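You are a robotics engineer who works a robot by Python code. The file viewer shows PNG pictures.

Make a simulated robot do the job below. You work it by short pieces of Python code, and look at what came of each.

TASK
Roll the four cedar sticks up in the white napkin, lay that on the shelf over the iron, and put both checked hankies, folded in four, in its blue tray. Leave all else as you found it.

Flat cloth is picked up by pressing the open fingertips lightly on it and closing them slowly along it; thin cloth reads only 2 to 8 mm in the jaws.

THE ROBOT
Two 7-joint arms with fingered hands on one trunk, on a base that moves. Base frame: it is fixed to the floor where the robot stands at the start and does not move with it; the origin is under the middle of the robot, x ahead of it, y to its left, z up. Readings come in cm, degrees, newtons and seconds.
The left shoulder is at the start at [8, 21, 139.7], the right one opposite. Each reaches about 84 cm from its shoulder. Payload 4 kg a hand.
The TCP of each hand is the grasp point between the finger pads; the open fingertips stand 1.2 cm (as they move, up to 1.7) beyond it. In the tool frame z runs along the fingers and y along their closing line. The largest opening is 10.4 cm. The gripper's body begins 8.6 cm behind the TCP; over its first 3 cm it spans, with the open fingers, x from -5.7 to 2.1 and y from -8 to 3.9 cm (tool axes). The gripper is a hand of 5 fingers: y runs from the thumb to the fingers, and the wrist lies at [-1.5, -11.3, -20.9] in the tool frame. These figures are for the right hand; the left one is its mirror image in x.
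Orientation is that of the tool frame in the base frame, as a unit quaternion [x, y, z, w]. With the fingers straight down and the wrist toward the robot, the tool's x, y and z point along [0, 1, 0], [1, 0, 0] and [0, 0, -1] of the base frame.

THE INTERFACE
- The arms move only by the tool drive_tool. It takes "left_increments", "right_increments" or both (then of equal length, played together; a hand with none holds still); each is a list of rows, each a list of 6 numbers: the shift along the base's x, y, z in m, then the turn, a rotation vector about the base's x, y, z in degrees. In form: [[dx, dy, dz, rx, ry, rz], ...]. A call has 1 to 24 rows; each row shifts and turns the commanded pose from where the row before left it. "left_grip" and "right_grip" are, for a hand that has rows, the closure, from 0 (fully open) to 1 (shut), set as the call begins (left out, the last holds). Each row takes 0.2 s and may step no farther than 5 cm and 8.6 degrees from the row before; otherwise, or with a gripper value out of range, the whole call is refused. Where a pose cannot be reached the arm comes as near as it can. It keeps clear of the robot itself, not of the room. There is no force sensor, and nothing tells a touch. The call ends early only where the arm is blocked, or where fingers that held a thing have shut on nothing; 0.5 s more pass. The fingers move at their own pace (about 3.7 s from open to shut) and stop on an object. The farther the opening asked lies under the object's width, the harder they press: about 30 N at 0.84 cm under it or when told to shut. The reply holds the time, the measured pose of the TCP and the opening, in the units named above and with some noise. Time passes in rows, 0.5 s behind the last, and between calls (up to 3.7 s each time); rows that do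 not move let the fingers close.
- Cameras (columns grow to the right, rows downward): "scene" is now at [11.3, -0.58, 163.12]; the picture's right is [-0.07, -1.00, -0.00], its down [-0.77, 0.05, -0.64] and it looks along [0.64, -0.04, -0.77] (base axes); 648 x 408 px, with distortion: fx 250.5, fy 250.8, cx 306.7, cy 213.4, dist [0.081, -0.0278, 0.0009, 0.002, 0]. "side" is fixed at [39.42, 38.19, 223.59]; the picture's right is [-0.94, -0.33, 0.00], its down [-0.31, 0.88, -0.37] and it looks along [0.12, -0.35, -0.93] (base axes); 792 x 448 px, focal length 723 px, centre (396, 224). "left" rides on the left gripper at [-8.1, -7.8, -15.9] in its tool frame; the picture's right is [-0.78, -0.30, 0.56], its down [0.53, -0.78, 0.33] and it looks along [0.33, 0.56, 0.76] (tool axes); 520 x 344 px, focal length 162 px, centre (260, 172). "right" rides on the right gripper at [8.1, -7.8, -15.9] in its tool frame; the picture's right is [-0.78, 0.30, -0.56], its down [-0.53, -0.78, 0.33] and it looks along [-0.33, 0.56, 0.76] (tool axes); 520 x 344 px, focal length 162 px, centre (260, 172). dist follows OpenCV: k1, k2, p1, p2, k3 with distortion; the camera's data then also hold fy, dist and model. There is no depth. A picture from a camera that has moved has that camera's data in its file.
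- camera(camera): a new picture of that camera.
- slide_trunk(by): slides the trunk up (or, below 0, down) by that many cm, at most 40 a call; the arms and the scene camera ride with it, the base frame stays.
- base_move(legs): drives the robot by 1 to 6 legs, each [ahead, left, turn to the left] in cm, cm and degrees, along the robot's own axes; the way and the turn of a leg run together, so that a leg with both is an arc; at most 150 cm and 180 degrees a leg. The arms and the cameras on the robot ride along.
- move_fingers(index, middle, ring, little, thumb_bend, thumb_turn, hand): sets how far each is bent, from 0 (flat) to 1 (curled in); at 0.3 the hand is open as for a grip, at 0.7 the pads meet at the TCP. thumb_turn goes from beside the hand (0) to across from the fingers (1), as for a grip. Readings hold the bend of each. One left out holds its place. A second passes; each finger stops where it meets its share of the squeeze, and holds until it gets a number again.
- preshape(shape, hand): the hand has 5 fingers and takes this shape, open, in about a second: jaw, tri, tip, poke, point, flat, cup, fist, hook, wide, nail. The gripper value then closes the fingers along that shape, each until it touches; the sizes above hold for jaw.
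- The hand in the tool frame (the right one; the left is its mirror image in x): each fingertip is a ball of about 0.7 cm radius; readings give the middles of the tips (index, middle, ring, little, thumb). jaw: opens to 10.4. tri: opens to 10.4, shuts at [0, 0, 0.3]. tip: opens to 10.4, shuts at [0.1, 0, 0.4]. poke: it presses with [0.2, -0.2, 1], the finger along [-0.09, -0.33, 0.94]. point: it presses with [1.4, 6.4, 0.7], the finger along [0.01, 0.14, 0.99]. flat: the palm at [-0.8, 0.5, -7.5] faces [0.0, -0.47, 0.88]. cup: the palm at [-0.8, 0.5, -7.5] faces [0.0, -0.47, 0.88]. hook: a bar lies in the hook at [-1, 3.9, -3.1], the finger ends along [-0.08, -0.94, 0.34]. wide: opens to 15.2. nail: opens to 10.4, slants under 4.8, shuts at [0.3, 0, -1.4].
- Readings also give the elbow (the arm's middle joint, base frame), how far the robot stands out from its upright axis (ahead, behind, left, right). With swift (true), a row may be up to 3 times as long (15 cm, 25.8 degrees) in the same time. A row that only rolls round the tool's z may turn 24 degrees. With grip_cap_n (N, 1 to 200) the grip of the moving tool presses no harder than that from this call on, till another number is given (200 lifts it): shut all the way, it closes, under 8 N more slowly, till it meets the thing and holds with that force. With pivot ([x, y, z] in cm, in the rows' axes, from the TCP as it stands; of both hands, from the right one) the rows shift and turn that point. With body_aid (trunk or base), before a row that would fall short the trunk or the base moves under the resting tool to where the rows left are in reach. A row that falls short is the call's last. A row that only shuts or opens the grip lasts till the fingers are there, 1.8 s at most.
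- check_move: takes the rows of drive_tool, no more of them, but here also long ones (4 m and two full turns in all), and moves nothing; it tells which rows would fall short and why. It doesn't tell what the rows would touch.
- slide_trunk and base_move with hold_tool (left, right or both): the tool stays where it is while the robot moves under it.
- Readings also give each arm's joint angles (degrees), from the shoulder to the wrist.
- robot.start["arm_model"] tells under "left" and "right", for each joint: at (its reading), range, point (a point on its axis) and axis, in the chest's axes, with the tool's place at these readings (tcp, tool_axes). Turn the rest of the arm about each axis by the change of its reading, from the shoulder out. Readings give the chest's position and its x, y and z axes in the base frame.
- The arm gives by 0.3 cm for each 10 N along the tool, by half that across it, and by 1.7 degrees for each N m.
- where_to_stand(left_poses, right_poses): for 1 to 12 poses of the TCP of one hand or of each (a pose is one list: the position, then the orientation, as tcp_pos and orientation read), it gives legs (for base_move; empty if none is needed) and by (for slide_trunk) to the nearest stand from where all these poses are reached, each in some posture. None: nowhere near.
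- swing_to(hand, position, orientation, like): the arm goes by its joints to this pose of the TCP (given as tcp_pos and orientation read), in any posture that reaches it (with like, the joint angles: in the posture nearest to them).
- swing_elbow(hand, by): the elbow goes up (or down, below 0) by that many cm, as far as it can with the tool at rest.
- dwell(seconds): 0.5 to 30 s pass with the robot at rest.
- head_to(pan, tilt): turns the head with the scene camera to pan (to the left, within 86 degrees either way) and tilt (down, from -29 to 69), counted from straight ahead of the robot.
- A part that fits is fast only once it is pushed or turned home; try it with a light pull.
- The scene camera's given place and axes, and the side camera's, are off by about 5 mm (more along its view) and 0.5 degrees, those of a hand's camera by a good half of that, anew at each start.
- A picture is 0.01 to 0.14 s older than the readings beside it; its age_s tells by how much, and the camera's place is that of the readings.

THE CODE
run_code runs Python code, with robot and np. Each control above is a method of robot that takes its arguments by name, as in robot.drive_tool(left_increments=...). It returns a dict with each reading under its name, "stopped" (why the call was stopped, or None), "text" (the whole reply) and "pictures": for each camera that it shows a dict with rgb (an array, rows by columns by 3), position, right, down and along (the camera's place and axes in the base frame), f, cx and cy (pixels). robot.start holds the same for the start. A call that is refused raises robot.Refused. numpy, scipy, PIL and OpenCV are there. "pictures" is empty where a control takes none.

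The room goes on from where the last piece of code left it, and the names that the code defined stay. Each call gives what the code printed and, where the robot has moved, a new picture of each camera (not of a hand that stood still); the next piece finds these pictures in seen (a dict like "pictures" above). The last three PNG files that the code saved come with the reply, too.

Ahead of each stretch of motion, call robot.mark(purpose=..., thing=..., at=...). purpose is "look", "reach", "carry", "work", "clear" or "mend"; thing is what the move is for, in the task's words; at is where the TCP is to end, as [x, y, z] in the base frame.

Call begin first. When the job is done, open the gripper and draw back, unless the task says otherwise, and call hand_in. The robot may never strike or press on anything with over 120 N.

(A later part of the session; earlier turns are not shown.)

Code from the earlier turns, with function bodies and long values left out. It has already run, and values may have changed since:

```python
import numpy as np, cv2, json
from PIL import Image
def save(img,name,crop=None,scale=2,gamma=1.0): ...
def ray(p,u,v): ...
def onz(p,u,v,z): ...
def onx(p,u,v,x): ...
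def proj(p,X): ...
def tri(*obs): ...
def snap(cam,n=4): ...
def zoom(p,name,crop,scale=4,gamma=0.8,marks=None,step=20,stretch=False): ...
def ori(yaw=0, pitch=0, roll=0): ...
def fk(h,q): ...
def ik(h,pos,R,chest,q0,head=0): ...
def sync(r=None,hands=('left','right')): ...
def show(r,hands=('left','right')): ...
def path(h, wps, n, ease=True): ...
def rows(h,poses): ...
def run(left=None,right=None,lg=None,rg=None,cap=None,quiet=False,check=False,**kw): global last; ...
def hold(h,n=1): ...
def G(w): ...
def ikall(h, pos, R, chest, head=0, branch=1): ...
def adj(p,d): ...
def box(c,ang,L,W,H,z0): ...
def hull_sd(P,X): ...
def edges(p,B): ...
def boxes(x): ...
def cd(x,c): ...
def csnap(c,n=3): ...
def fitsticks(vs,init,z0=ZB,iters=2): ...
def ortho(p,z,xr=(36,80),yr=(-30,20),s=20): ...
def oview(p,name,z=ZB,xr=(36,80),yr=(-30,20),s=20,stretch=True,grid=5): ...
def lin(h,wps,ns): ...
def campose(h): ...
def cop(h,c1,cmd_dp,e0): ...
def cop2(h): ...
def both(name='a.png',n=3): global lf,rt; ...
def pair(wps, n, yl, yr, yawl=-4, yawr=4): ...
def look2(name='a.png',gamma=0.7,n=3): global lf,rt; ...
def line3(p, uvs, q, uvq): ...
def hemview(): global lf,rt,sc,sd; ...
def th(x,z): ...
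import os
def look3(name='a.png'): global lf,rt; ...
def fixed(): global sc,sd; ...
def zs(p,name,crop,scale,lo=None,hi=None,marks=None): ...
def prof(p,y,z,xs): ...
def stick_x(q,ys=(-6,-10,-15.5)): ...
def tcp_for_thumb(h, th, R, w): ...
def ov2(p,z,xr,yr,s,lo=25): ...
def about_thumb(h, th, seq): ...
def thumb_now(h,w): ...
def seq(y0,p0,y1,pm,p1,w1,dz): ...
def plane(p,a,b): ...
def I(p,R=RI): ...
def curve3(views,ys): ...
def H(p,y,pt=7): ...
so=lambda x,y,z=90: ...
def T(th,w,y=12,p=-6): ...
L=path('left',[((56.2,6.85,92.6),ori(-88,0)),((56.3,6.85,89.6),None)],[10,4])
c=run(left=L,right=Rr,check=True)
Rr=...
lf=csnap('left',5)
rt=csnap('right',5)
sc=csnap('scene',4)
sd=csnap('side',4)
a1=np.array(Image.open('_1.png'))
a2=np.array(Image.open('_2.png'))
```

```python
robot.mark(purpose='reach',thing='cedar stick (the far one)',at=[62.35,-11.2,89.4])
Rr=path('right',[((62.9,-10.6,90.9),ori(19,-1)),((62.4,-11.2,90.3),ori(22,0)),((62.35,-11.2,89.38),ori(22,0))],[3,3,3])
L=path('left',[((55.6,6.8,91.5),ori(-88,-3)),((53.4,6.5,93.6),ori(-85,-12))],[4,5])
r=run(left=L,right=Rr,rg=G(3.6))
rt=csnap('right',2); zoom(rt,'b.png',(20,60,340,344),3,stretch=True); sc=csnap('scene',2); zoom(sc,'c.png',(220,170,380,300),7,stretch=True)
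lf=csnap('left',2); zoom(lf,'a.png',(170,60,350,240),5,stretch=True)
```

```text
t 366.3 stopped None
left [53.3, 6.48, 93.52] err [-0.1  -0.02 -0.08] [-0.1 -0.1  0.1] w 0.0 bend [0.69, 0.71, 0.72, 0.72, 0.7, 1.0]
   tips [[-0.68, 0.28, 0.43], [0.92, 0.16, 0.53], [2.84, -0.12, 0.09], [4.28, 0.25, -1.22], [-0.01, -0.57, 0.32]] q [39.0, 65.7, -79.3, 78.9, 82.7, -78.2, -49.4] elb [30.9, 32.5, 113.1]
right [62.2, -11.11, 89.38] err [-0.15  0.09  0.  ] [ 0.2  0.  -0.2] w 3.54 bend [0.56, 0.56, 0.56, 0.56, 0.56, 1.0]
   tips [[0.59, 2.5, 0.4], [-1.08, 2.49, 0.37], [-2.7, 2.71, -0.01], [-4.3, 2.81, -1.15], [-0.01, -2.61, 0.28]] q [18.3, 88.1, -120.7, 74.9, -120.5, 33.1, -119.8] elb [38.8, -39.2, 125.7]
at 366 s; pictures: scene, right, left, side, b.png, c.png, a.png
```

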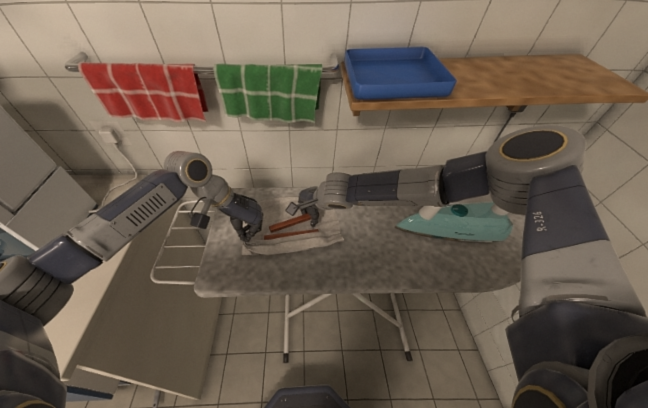

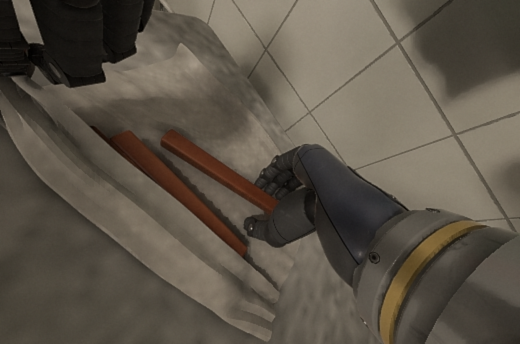

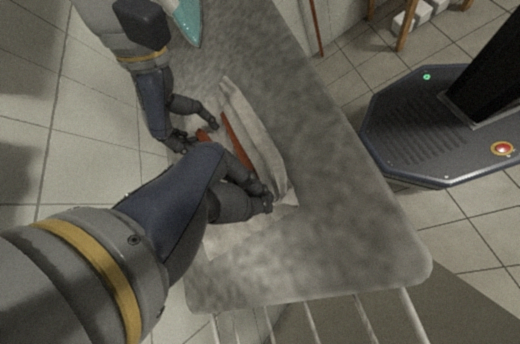

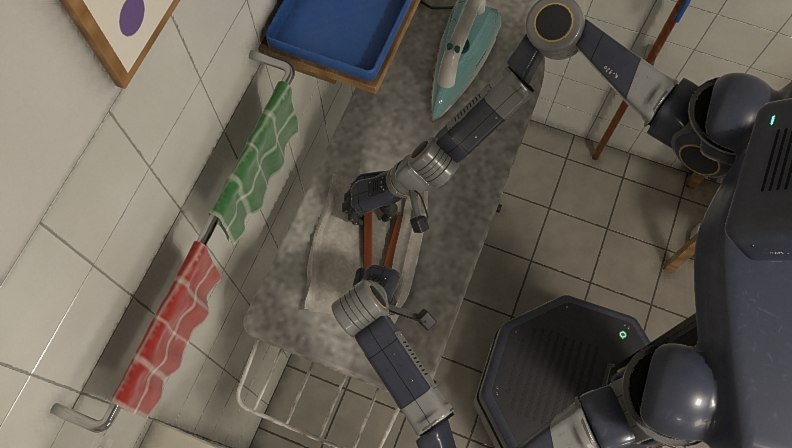

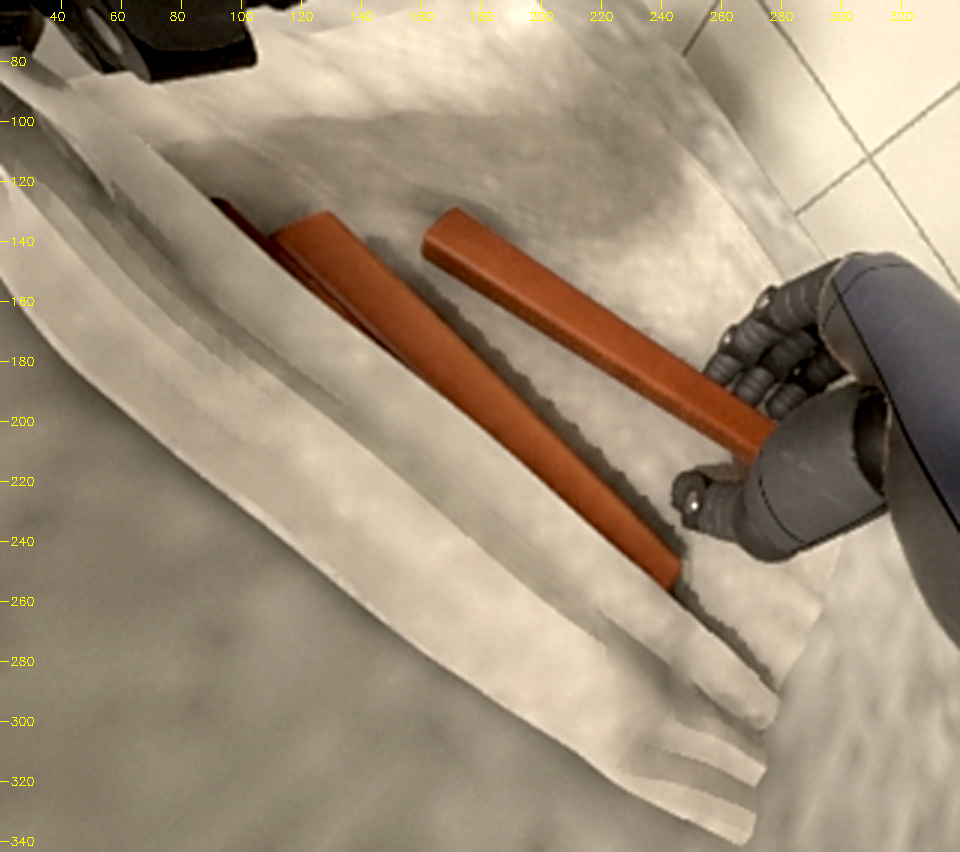

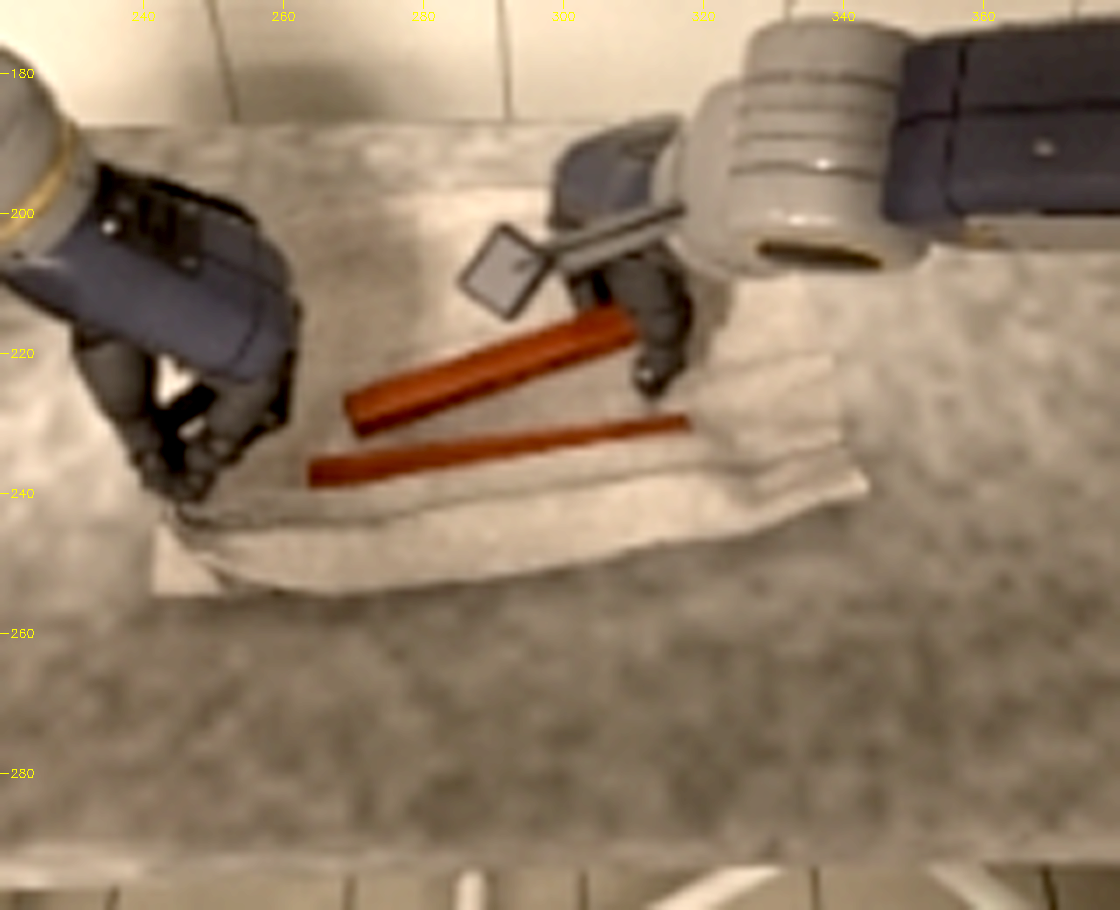

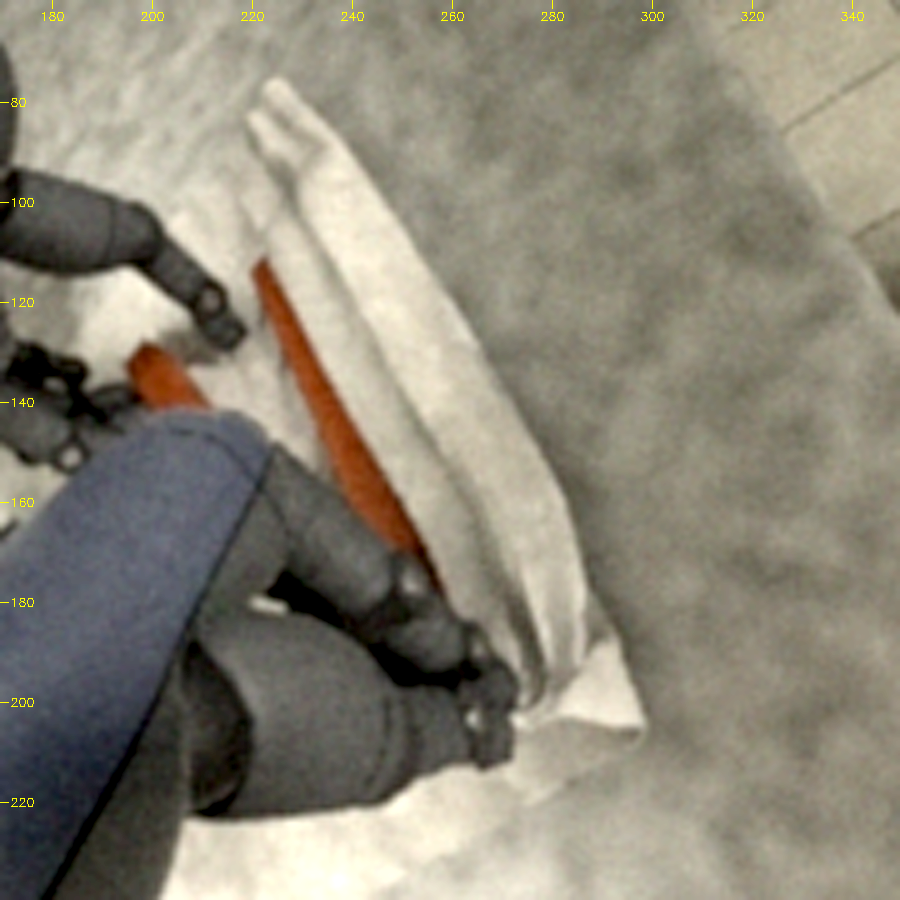

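```python
r=run(right=lin('right',[((62.7,-11.05,89.38),None),(None,None)],[3,2]),rg=1,cap=12)
robot.mark(purpose='carry',thing='cedar stick onto the other three',at=[56.6,-10.6,90.8])
r=run(right=path('right',[((62.5,-11.0,91.1),ori(21,0)),((61.0,-10.8,91.2),ori(12,0))],[3,3]))
rt=csnap('right',3); lf=csnap('left',3); sc=csnap('scene',3); sd=csnap('side',3)
zoom(rt,'b.png',(20,60,340,344),3,stretch=True); zoom(lf,'a.png',(170,60,350,240),5,stretch=True); oview(sd,'c.png',90,(48,68),(-23,8),32,True,2)
```

```text
t 367.9 stopped None
right [62.59, -11.01, 89.36] err [-0.11  0.04 -0.02] [ 0.2  0.1 -0.2] w 1.46 bend [0.65, 0.67, 0.69, 0.7, 0.63, 1.0]
   tips [[0.5, 1.37, 0.34], [-1.08, 1.09, 0.34], [-2.78, 0.89, 0.03], [-4.35, 0.87, -1.18], [0.08, -1.62, 0.22]] q [17.8, 88.0, -120.7, 73.8, -119.5, 32.8, -120.8] elb [38.9, -38.9, 125.7]
t 370.0 stopped None
right [60.84, -10.76, 91.19] err [-0.16  0.04 -0.01] [0.3 0.2 0. ] w 1.24 bend [0.65, 0.67, 0.7, 0.7, 0.63, 1.0]
   tips [[0.5, 1.37, 0.34], [-1.08, 1.09, 0.34], [-2.73, 0.78, 0.0], [-4.35, 0.87, -1.18], [0.06, -1.59, 0.24]] q [17.4, 90.0, -118.8, 80.4, -126.2, 43.5, -104.2] elb [38.9, -38.8, 126.7]
at 370 s; pictures: scene, right, side, b.png, a.png, c.png
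```

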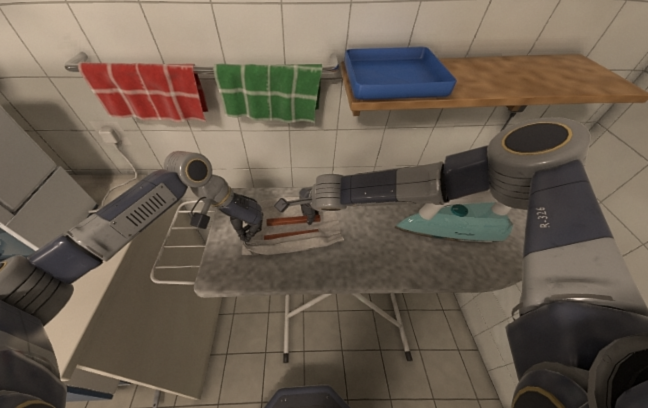

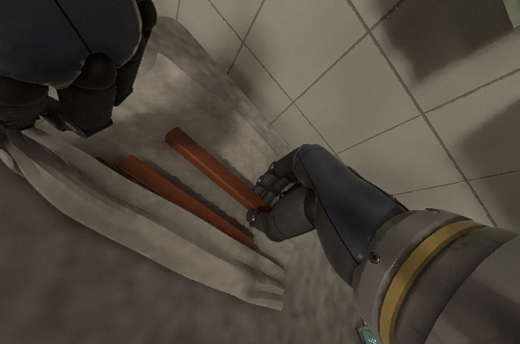

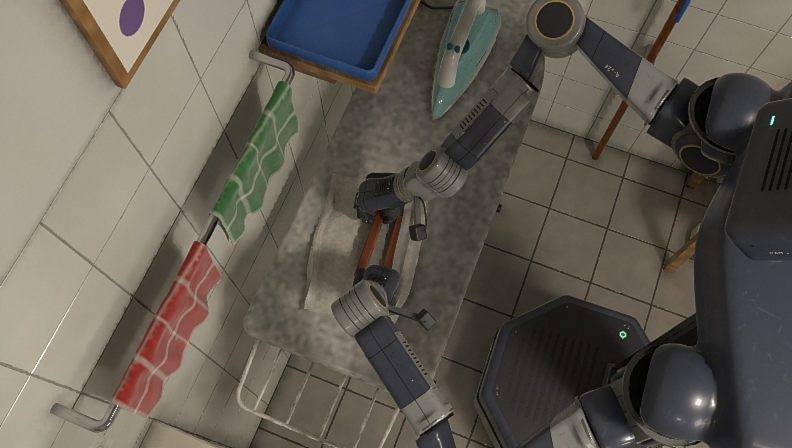

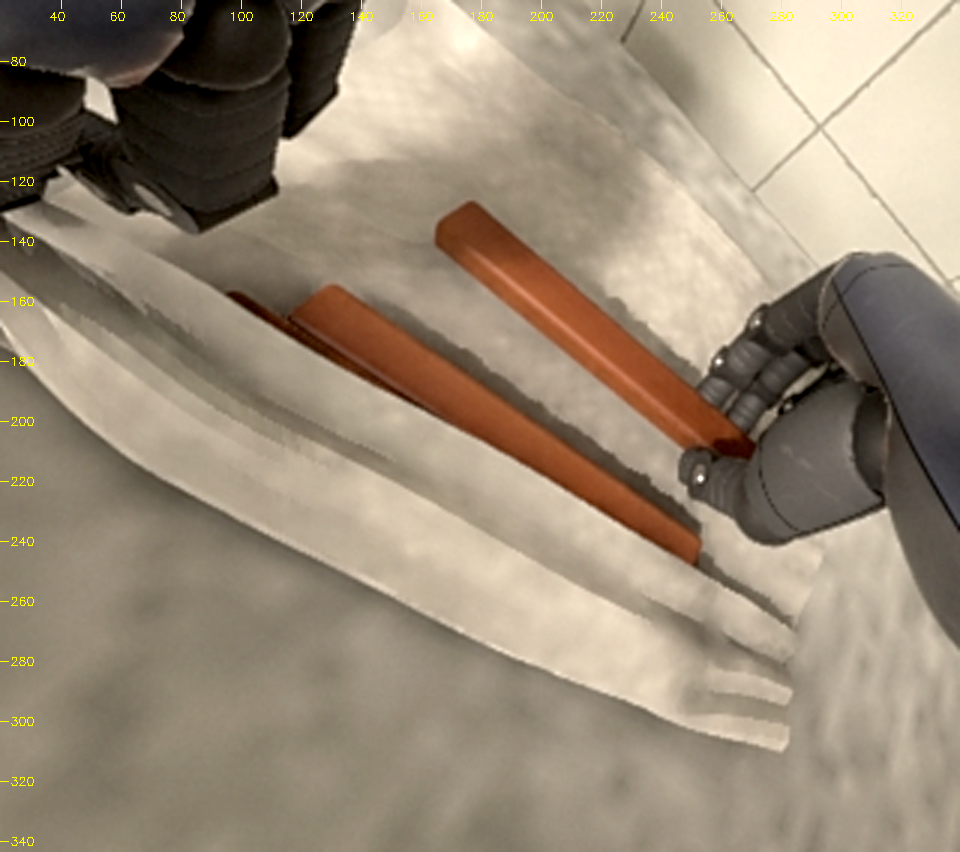

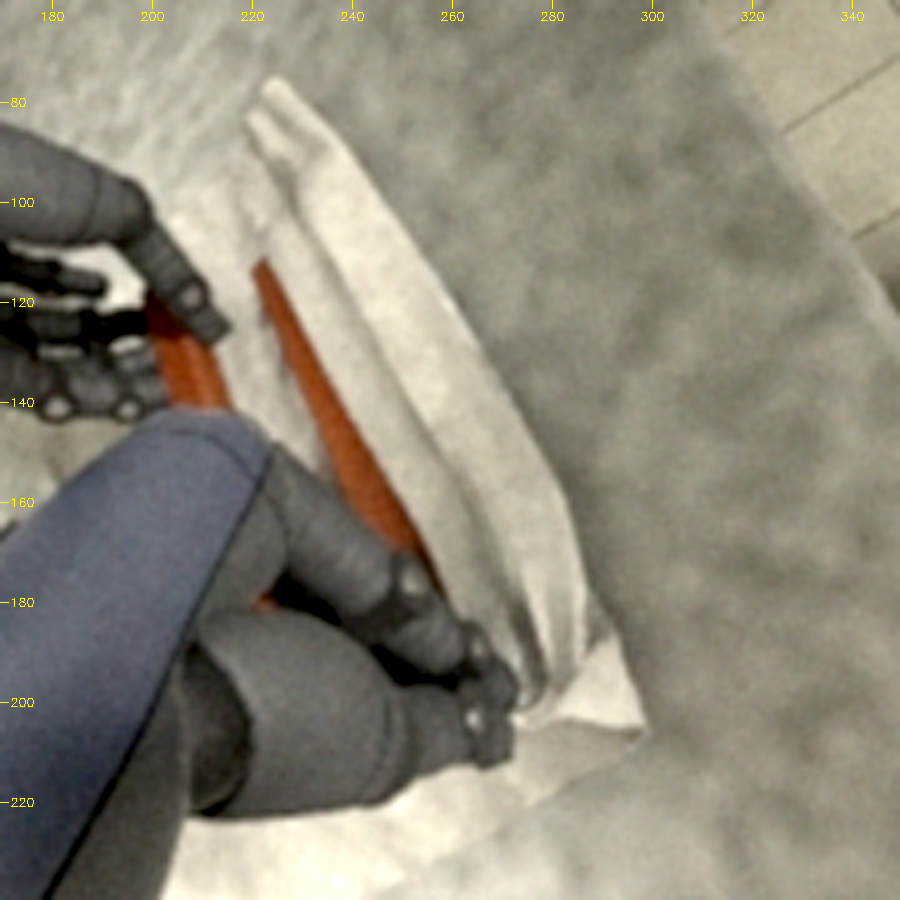

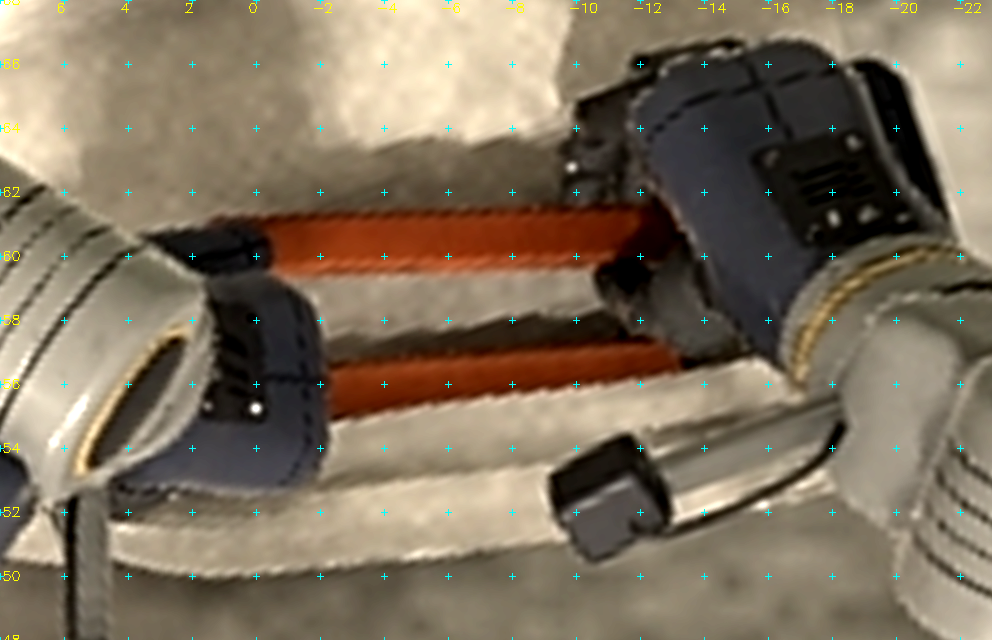

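```python
so=lambda x,y,z=90: tuple(proj(sd,np.array([[x,y,z]]))[0])
def curve3(views,ys,xr=(48,66),zr=(87.5,95)):
    out=[]
    for y in ys:
        X,Z=np.meshgrid(np.arange(*xr,.05),np.arange(*zr,.05)); P=np.c_[X.ravel(),np.full(X.size,y),Z.ravel()]
        E=0
        for p,poly in views:
            uv=proj(p,P); poly=np.array(poly,float); dist=np.linalg.norm(P-np.array(p['position']),axis=1)/p['f']
            d=np.full(len(P),1e9)
            for a,b in zip(poly[:-1],poly[1:]):
                t=np.clip(((uv-a)@(b-a))/((b-a)@(b-a)),0,1); d=np.minimum(d,np.linalg.norm(uv-a-np.outer(t,b-a),axis=1))
            E=E+(d*dist)**2
        i=E.argmin(); out.append((P[i].round(2).tolist(),round(float(np.sqrt(E[i])),2)))
    return out
zoom(sc,'c.png',(250,200,345,255),12,stretch=True,step=10)
zoom(rt,'b.png',(85,115,275,260),6,stretch=True,step=10)
print('far top',curve3([(rt,[(177,126.5),(253,193)]),(sd,[so(61.2,1.4),so(61.5,-11)])],[0,-5,-9]))
print('near bottom',curve3([(rt,[(165,141.5),(247,209)]),(sd,[so(59.35,0),so(59.6,-10)])],[0,-5,-9]))
print('flap edge',curve3([(rt,[(60,139),(97,159),(165,198),(252,248.5)]),(sd,[so(54.9,-2.4),so(55.7,-8),so(56.4,-13)]),(lf,[(223,111),(240,143),(255,173),(262,186)])],[-3,-6,-9,-12]))
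print('C far',onz(rt,131,154,89.45).round(2),onz(rt,253,240,89.45).round(2),'C near',onz(rt,116,165,89.45).round(2))
```

```text
far top [([61.1, 0.0, 90.9], 0.01), ([61.2, -5.0, 90.95], 0.01), ([61.3, -9.0, 90.95], 0.01)]
near bottom [([59.35, 0.0, 89.95], 0.02), ([59.45, -5.0, 90.1], 0.01), ([59.55, -9.0, 90.2], 0.01)]
flap edge [([54.95, -3.0, 90.25], 0.02), ([55.4, -6.0, 90.05], 0.02), ([55.85, -9.0, 89.9], 0.02), ([56.3, -12.0, 89.75], 0.03)]
C far [56.31  2.03 89.45] [ 57.47 -13.45  89.45] C near [54.77  1.91 89.45]
at 370 s; pictures: c.png, b.png
```

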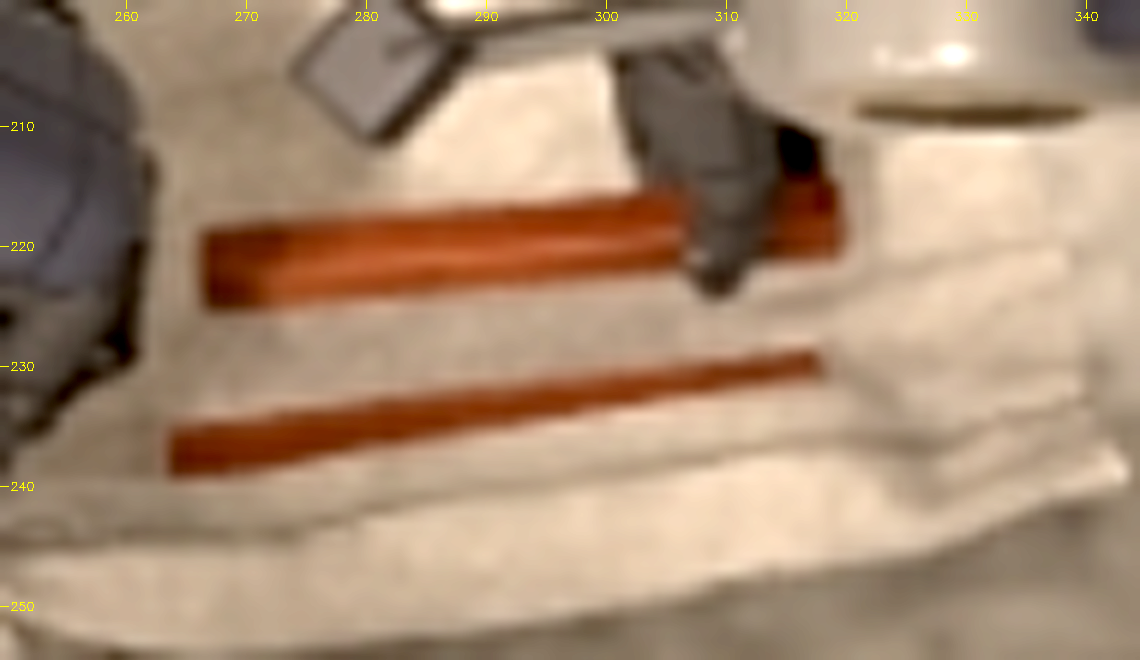

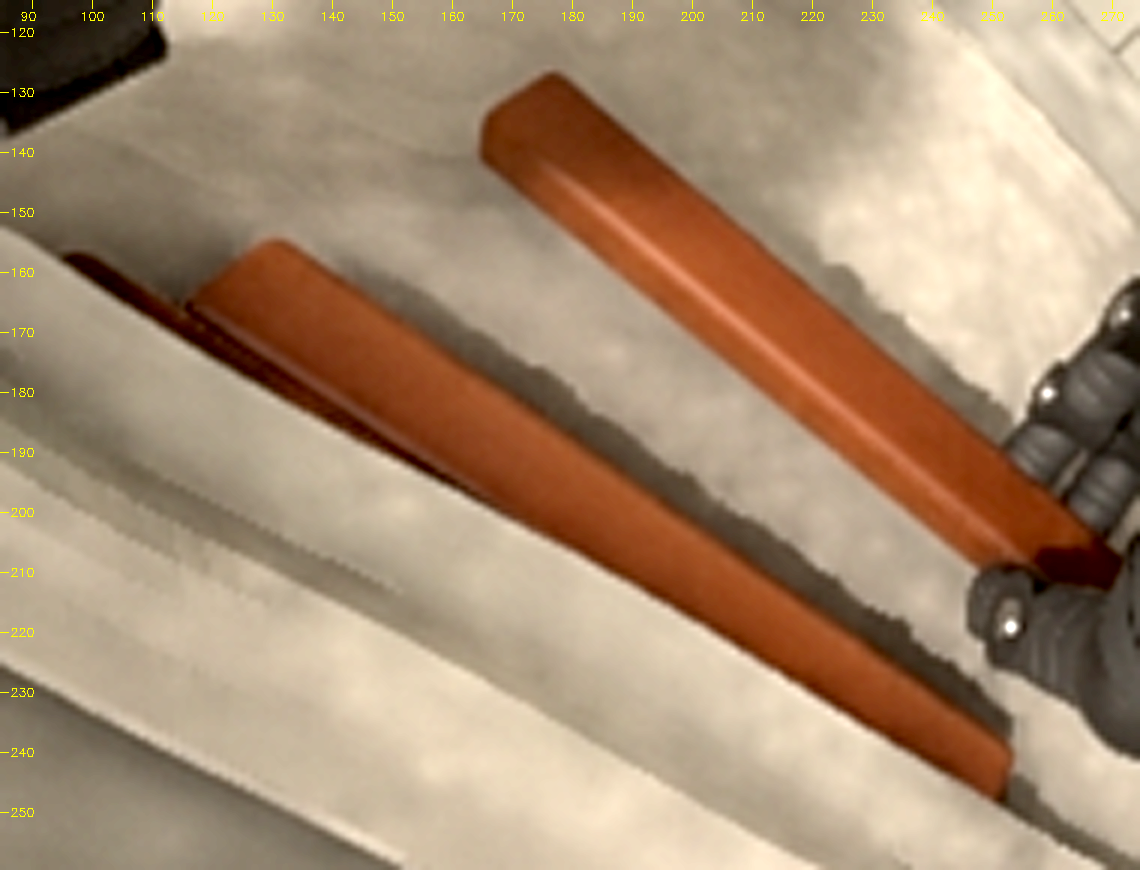

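```python
L=path('left',[((55.5,8.4,94.9),ori(-85,-6))],6)
Rr=path('right',[((60.6,-9.8,91.05),ori(19,4))],6)
r=run(left=L,right=Rr)
rt=csnap('right',3); lf=csnap('left',3); sc=csnap('scene',3); sd=csnap('side',3)
zoom(rt,'b.png',(20,60,340,344),3,stretch=True); zoom(lf,'a.png',(170,60,350,240),5,stretch=True); oview(sd,'c.png',90,(48,68),(-23,8),32,True,2)
```

```text
t 371.5 stopped None
left [55.45, 8.38, 94.86] err [-0.05 -0.02 -0.04] [-0.1 -0.   0. ] w 0.0 bend [0.69, 0.71, 0.72, 0.72, 0.7, 1.0]
   tips [[-0.68, 0.28, 0.43], [0.92, 0.16, 0.53], [2.84, -0.12, 0.09], [4.28, 0.25, -1.22], [-0.01, -0.57, 0.32]] q [40.7, 65.4, -74.7, 73.4, 88.0, -79.3, -58.1] elb [30.3, 33.0, 112.8]
right [60.5, -9.78, 90.98] err [-0.1   0.02 -0.07] [0.  0.3 0.1] w 1.22 bend [0.66, 0.67, 0.7, 0.7, 0.63, 1.0]
   tips [[0.5, 1.37, 0.34], [-1.08, 1.09, 0.34], [-2.73, 0.78, 0.0], [-4.35, 0.87, -1.18], [0.07, -1.63, 0.33]] q [18.9, 89.0, -119.7, 82.7, -133.9, 38.5, -103.9] elb [38.6, -39.5, 126.2]
at 372 s; pictures: scene, right, left, side, b.png, a.png, c.png
```

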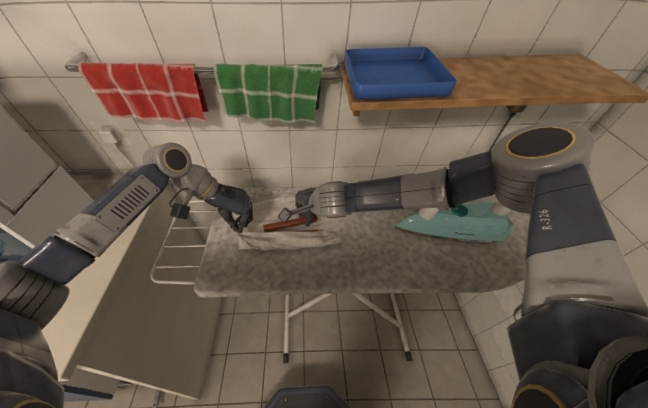

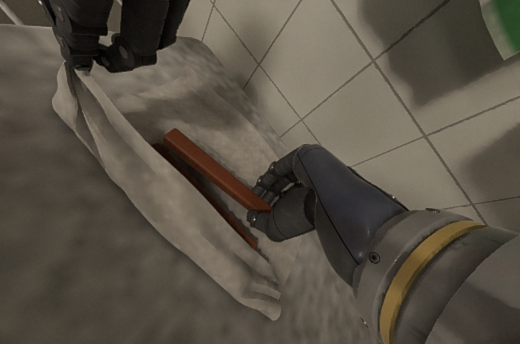

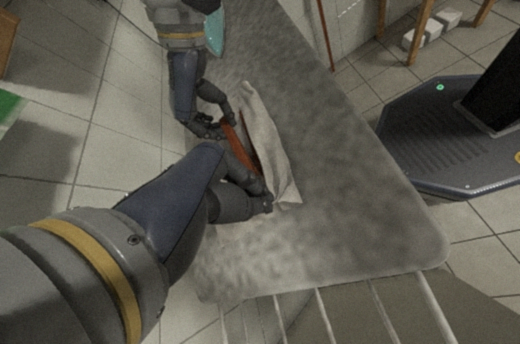

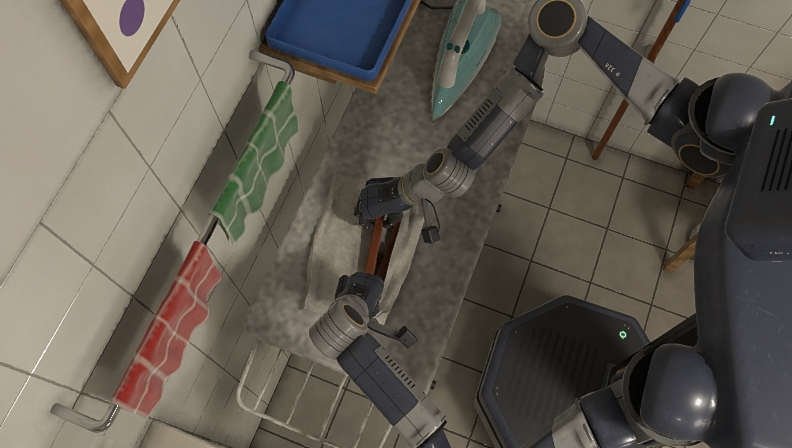

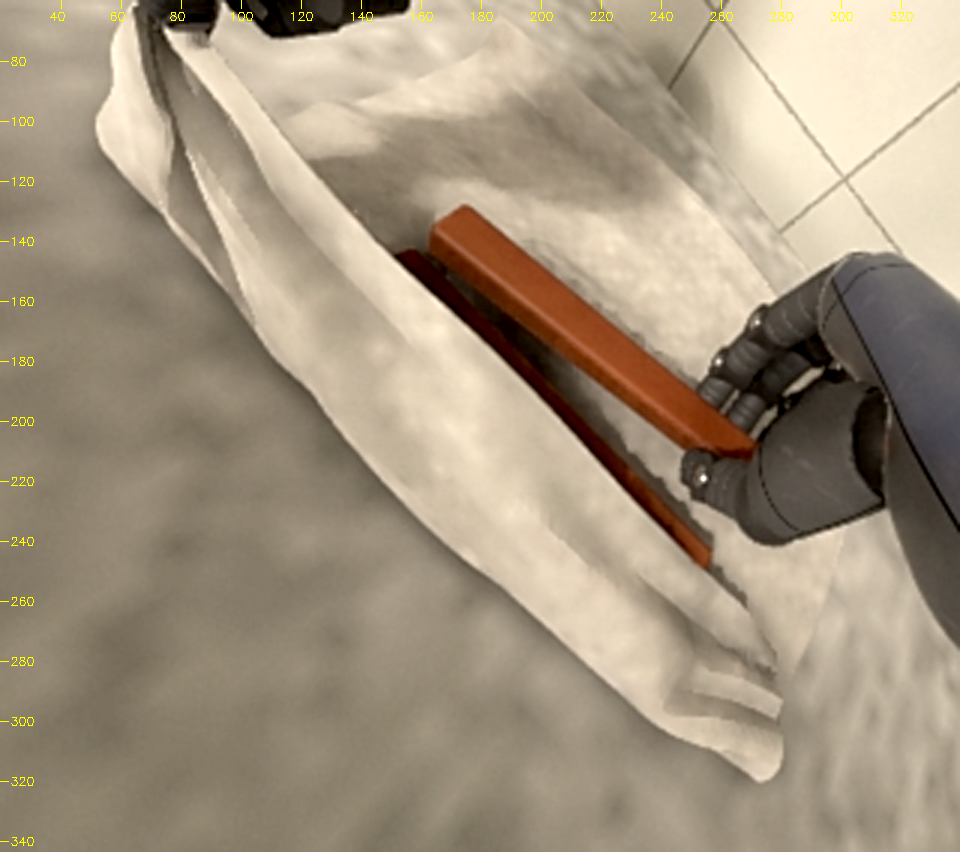

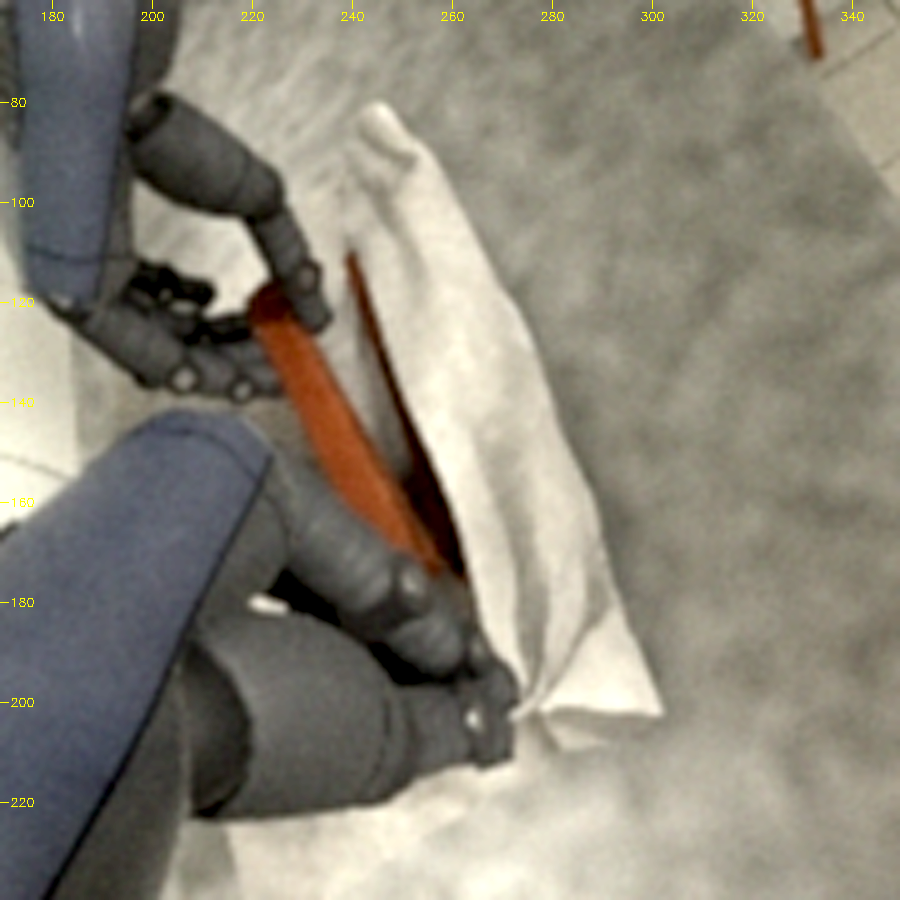

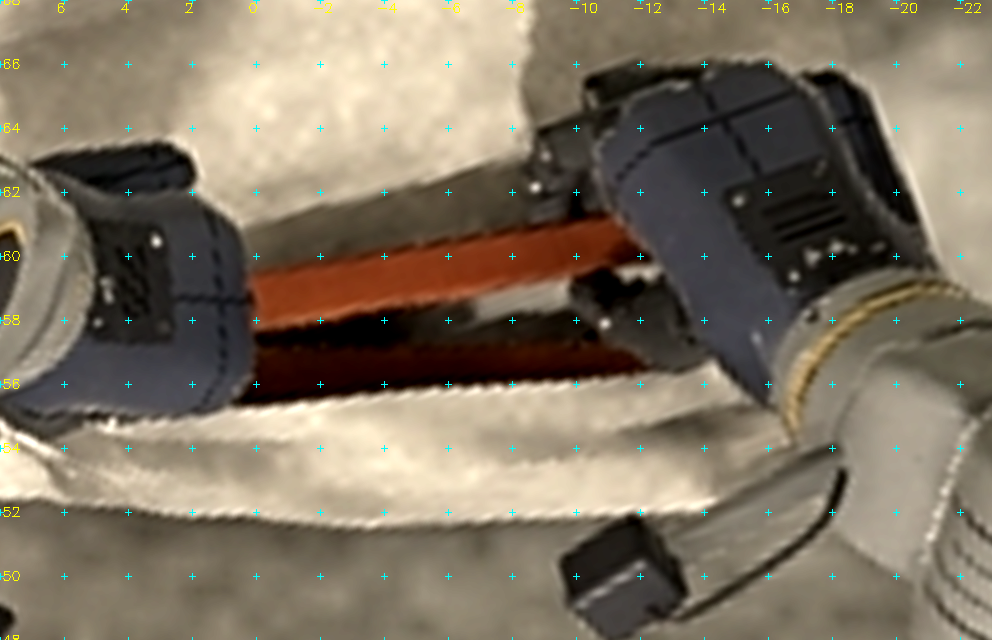

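```python
print('flap edge',curve3([(rt,[(89,73),(120,112),(151,146),(186,179),(220,213),(255,249)]),(sd,[so(55.0,4),so(55.4,0),so(55.9,-6),so(56.35,-12)]),(lf,[(240,118),(250,139),(260,160),(264,180)])],[2,0,-3,-6,-9,-12]))
print('C far',onz(rt,158,143,89.45).round(2),onz(rt,257,242,89.45).round(2))
print('D far top',curve3([(rt,[(175,128),(254,193)]),(sd,[so(59.45,0),so(61.3,-11)])],[0,-5,-9]))
print('D near bottom',curve3([(rt,[(163,142),(247,209.5)]),(sd,[so(57.6,0),so(59.4,-10)])],[0,-5,-9]))
```

```text
flap edge [([54.95, 2.0, 92.8], 0.08), ([55.15, 0.0, 92.5], 0.03), ([55.45, -3.0, 92.3], 0.11), ([55.75, -6.0, 92.0], 0.25), ([56.1, -9.0, 91.45], 0.42), ([57.1, -12.0, 88.9], 0.88)]
C far [57.08  2.13 89.45] [ 57.6  -13.18  89.45]
D far top [([59.35, 0.0, 90.85], 0.02), ([60.2, -5.0, 90.95], 0.01), ([60.95, -9.0, 90.75], 0.2)]
D near bottom [([57.6, 0.0, 90.0], 0.01), ([58.5, -5.0, 89.9], 0.02), ([59.25, -9.0, 89.75], 0.01)]
at 372 s; pictures: none, as the robot has not moved
```

```python
Rr=path('right',[((58.3,-9.8,91.15),ori(19,4)),((56.75,-9.8,91.1),ori(12.5,4)),((56.75,-9.8,90.8),None)],[4,4,2])
r=run(right=Rr)
rt=csnap('right',2); lf=csnap('left',2); sd=csnap('side',2)
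zoom(rt,'b.png',(20,60,340,344),3,stretch=True); zoom(lf,'a.png',(170,60,350,240),5,stretch=True); oview(sd,'c.png',90.5,(48,68),(-23,8),32,True,2)
```

```text
t 373.9 stopped None
right [56.66, -9.72, 91.09] err [-0.09  0.08  0.29] [-0.1 -0.1  0.2] w 1.03 bend [0.65, 0.67, 0.7, 0.71, 0.64, 1.0]
   tips [[0.5, 1.37, 0.34], [-1.1, 0.99, 0.44], [-2.73, 0.78, 0.0], [-4.31, 0.64, -1.24], [0.14, -1.6, 0.36]] q [19.9, 87.1, -118.0, 91.5, -142.2, 50.4, -91.5] elb [38.4, -40.0, 125.2]
at 374 s; pictures: scene, right, side, b.png, a.png, c.png
```

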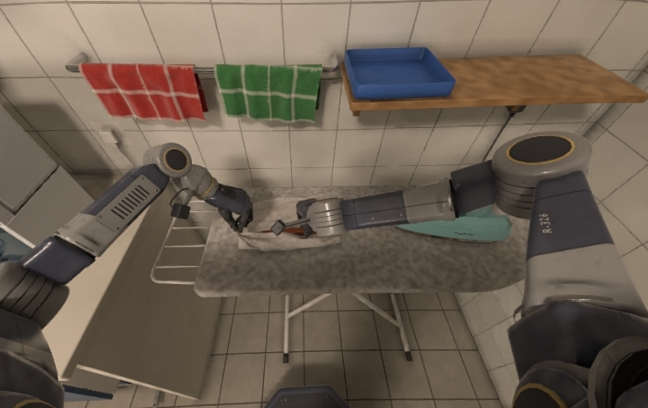

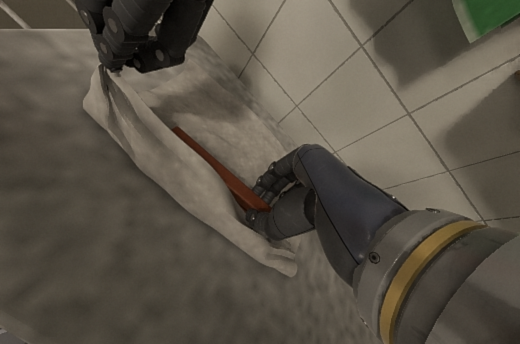

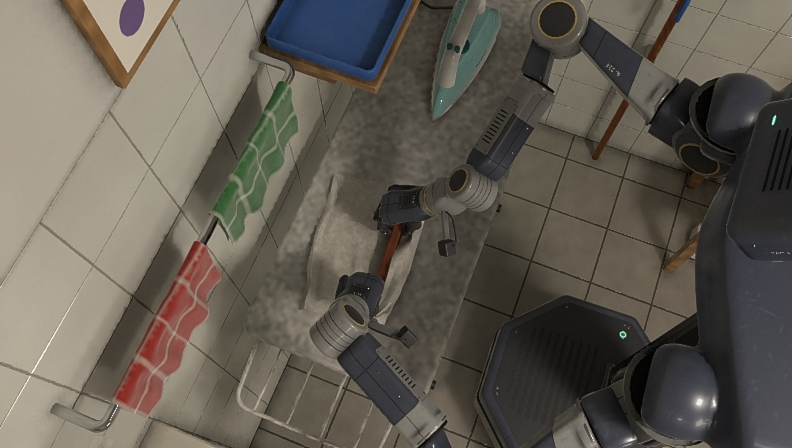

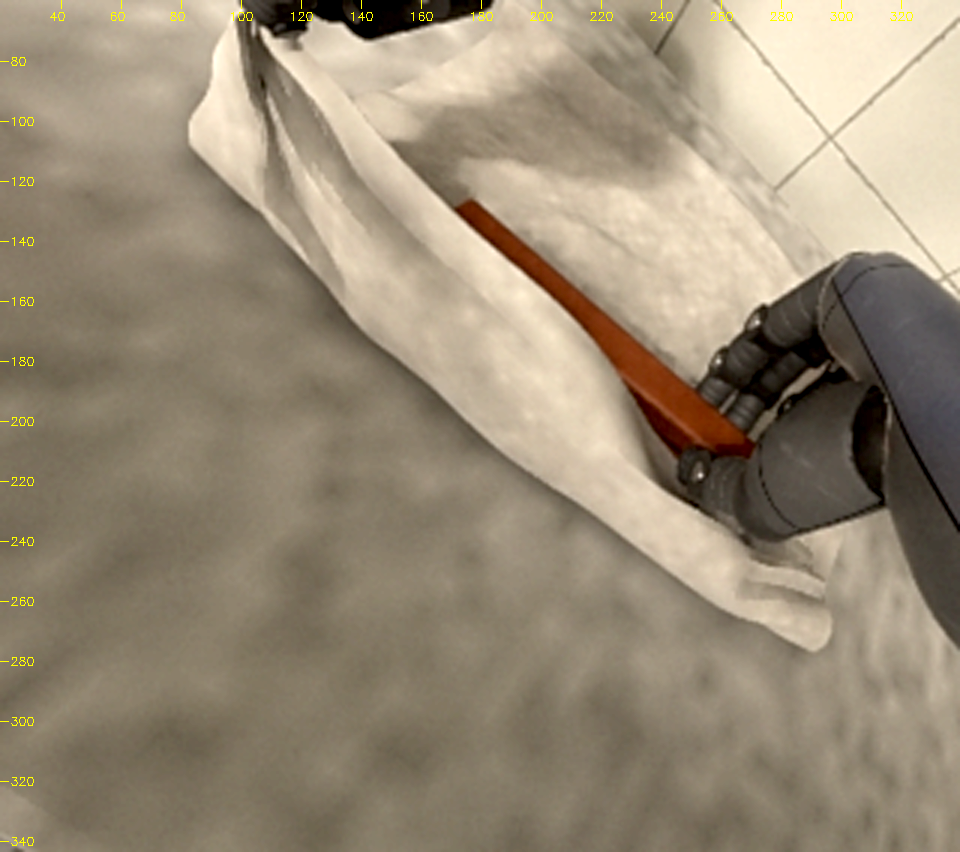

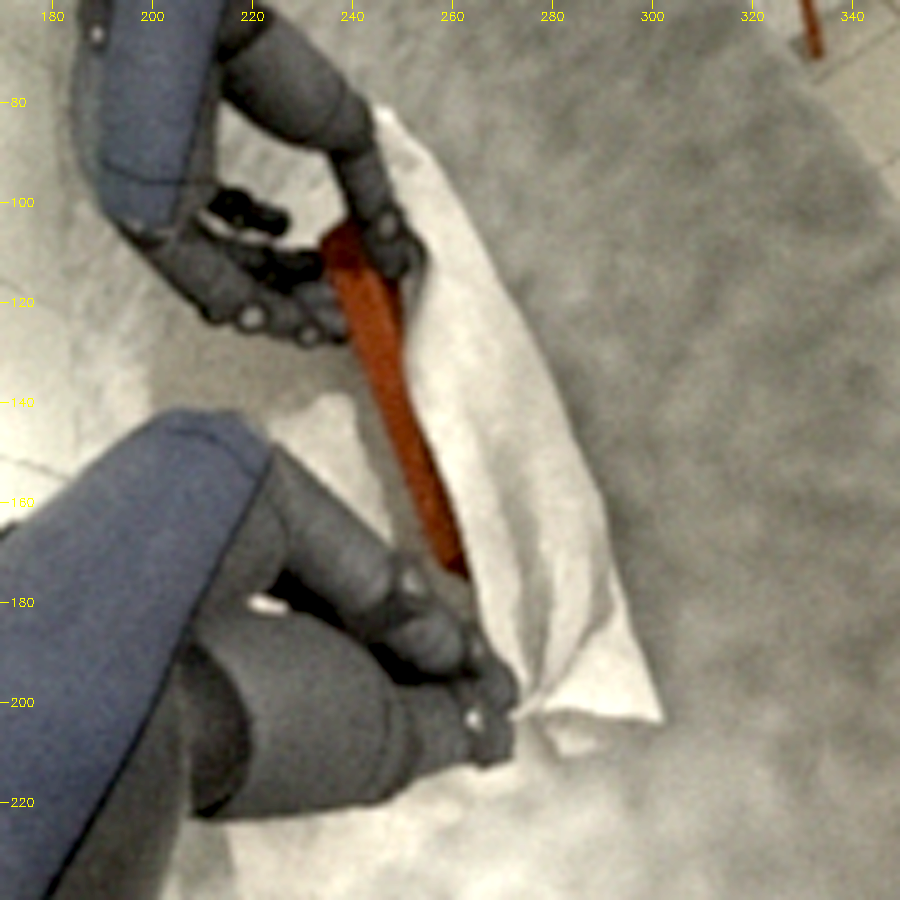

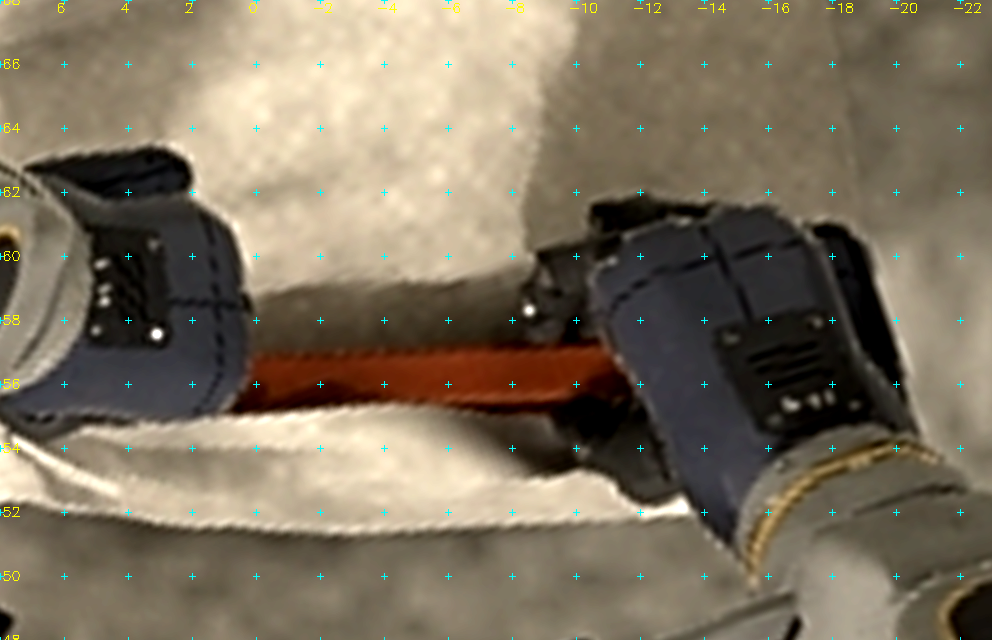

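```python
robot.mark(purpose='clear',thing='cedar stick',at=[56.2,-11,95])
Rr=path('right',[((56.45,-9.85,91.0),None),((56.3,-9.9,91.3),None),((56.3,-10.6,94.6),ori(10,2))],[3,2,4])
r=run(right=Rr,rg=G(3.3))
rt=csnap('right',3); lf=csnap('left',3); sc=csnap('scene',3)
zoom(rt,'b.png',(60,80,340,344),3,stretch=True); zoom(lf,'a.png',(170,60,350,240),5,stretch=True); zoom(sc,'c.png',(220,170,380,300),7,stretch=True)
```

```text
t 376.3 stopped None
right [56.19, -10.49, 94.59] err [-0.11  0.11 -0.01] [-0.1 -0.   0.3] w 3.27 bend [0.57, 0.57, 0.58, 0.57, 0.58, 1.0]
   tips [[0.66, 2.31, 0.41], [-1.14, 2.34, 0.37], [-2.7, 2.41, -0.03], [-4.34, 2.61, -1.27], [-0.04, -2.5, 0.25]] q [21.2, 92.8, -115.0, 95.0, -133.5, 53.6, -94.0] elb [38.1, -40.7, 128.0]
at 376 s; pictures: scene, right, side, b.png, a.png, c.png
```

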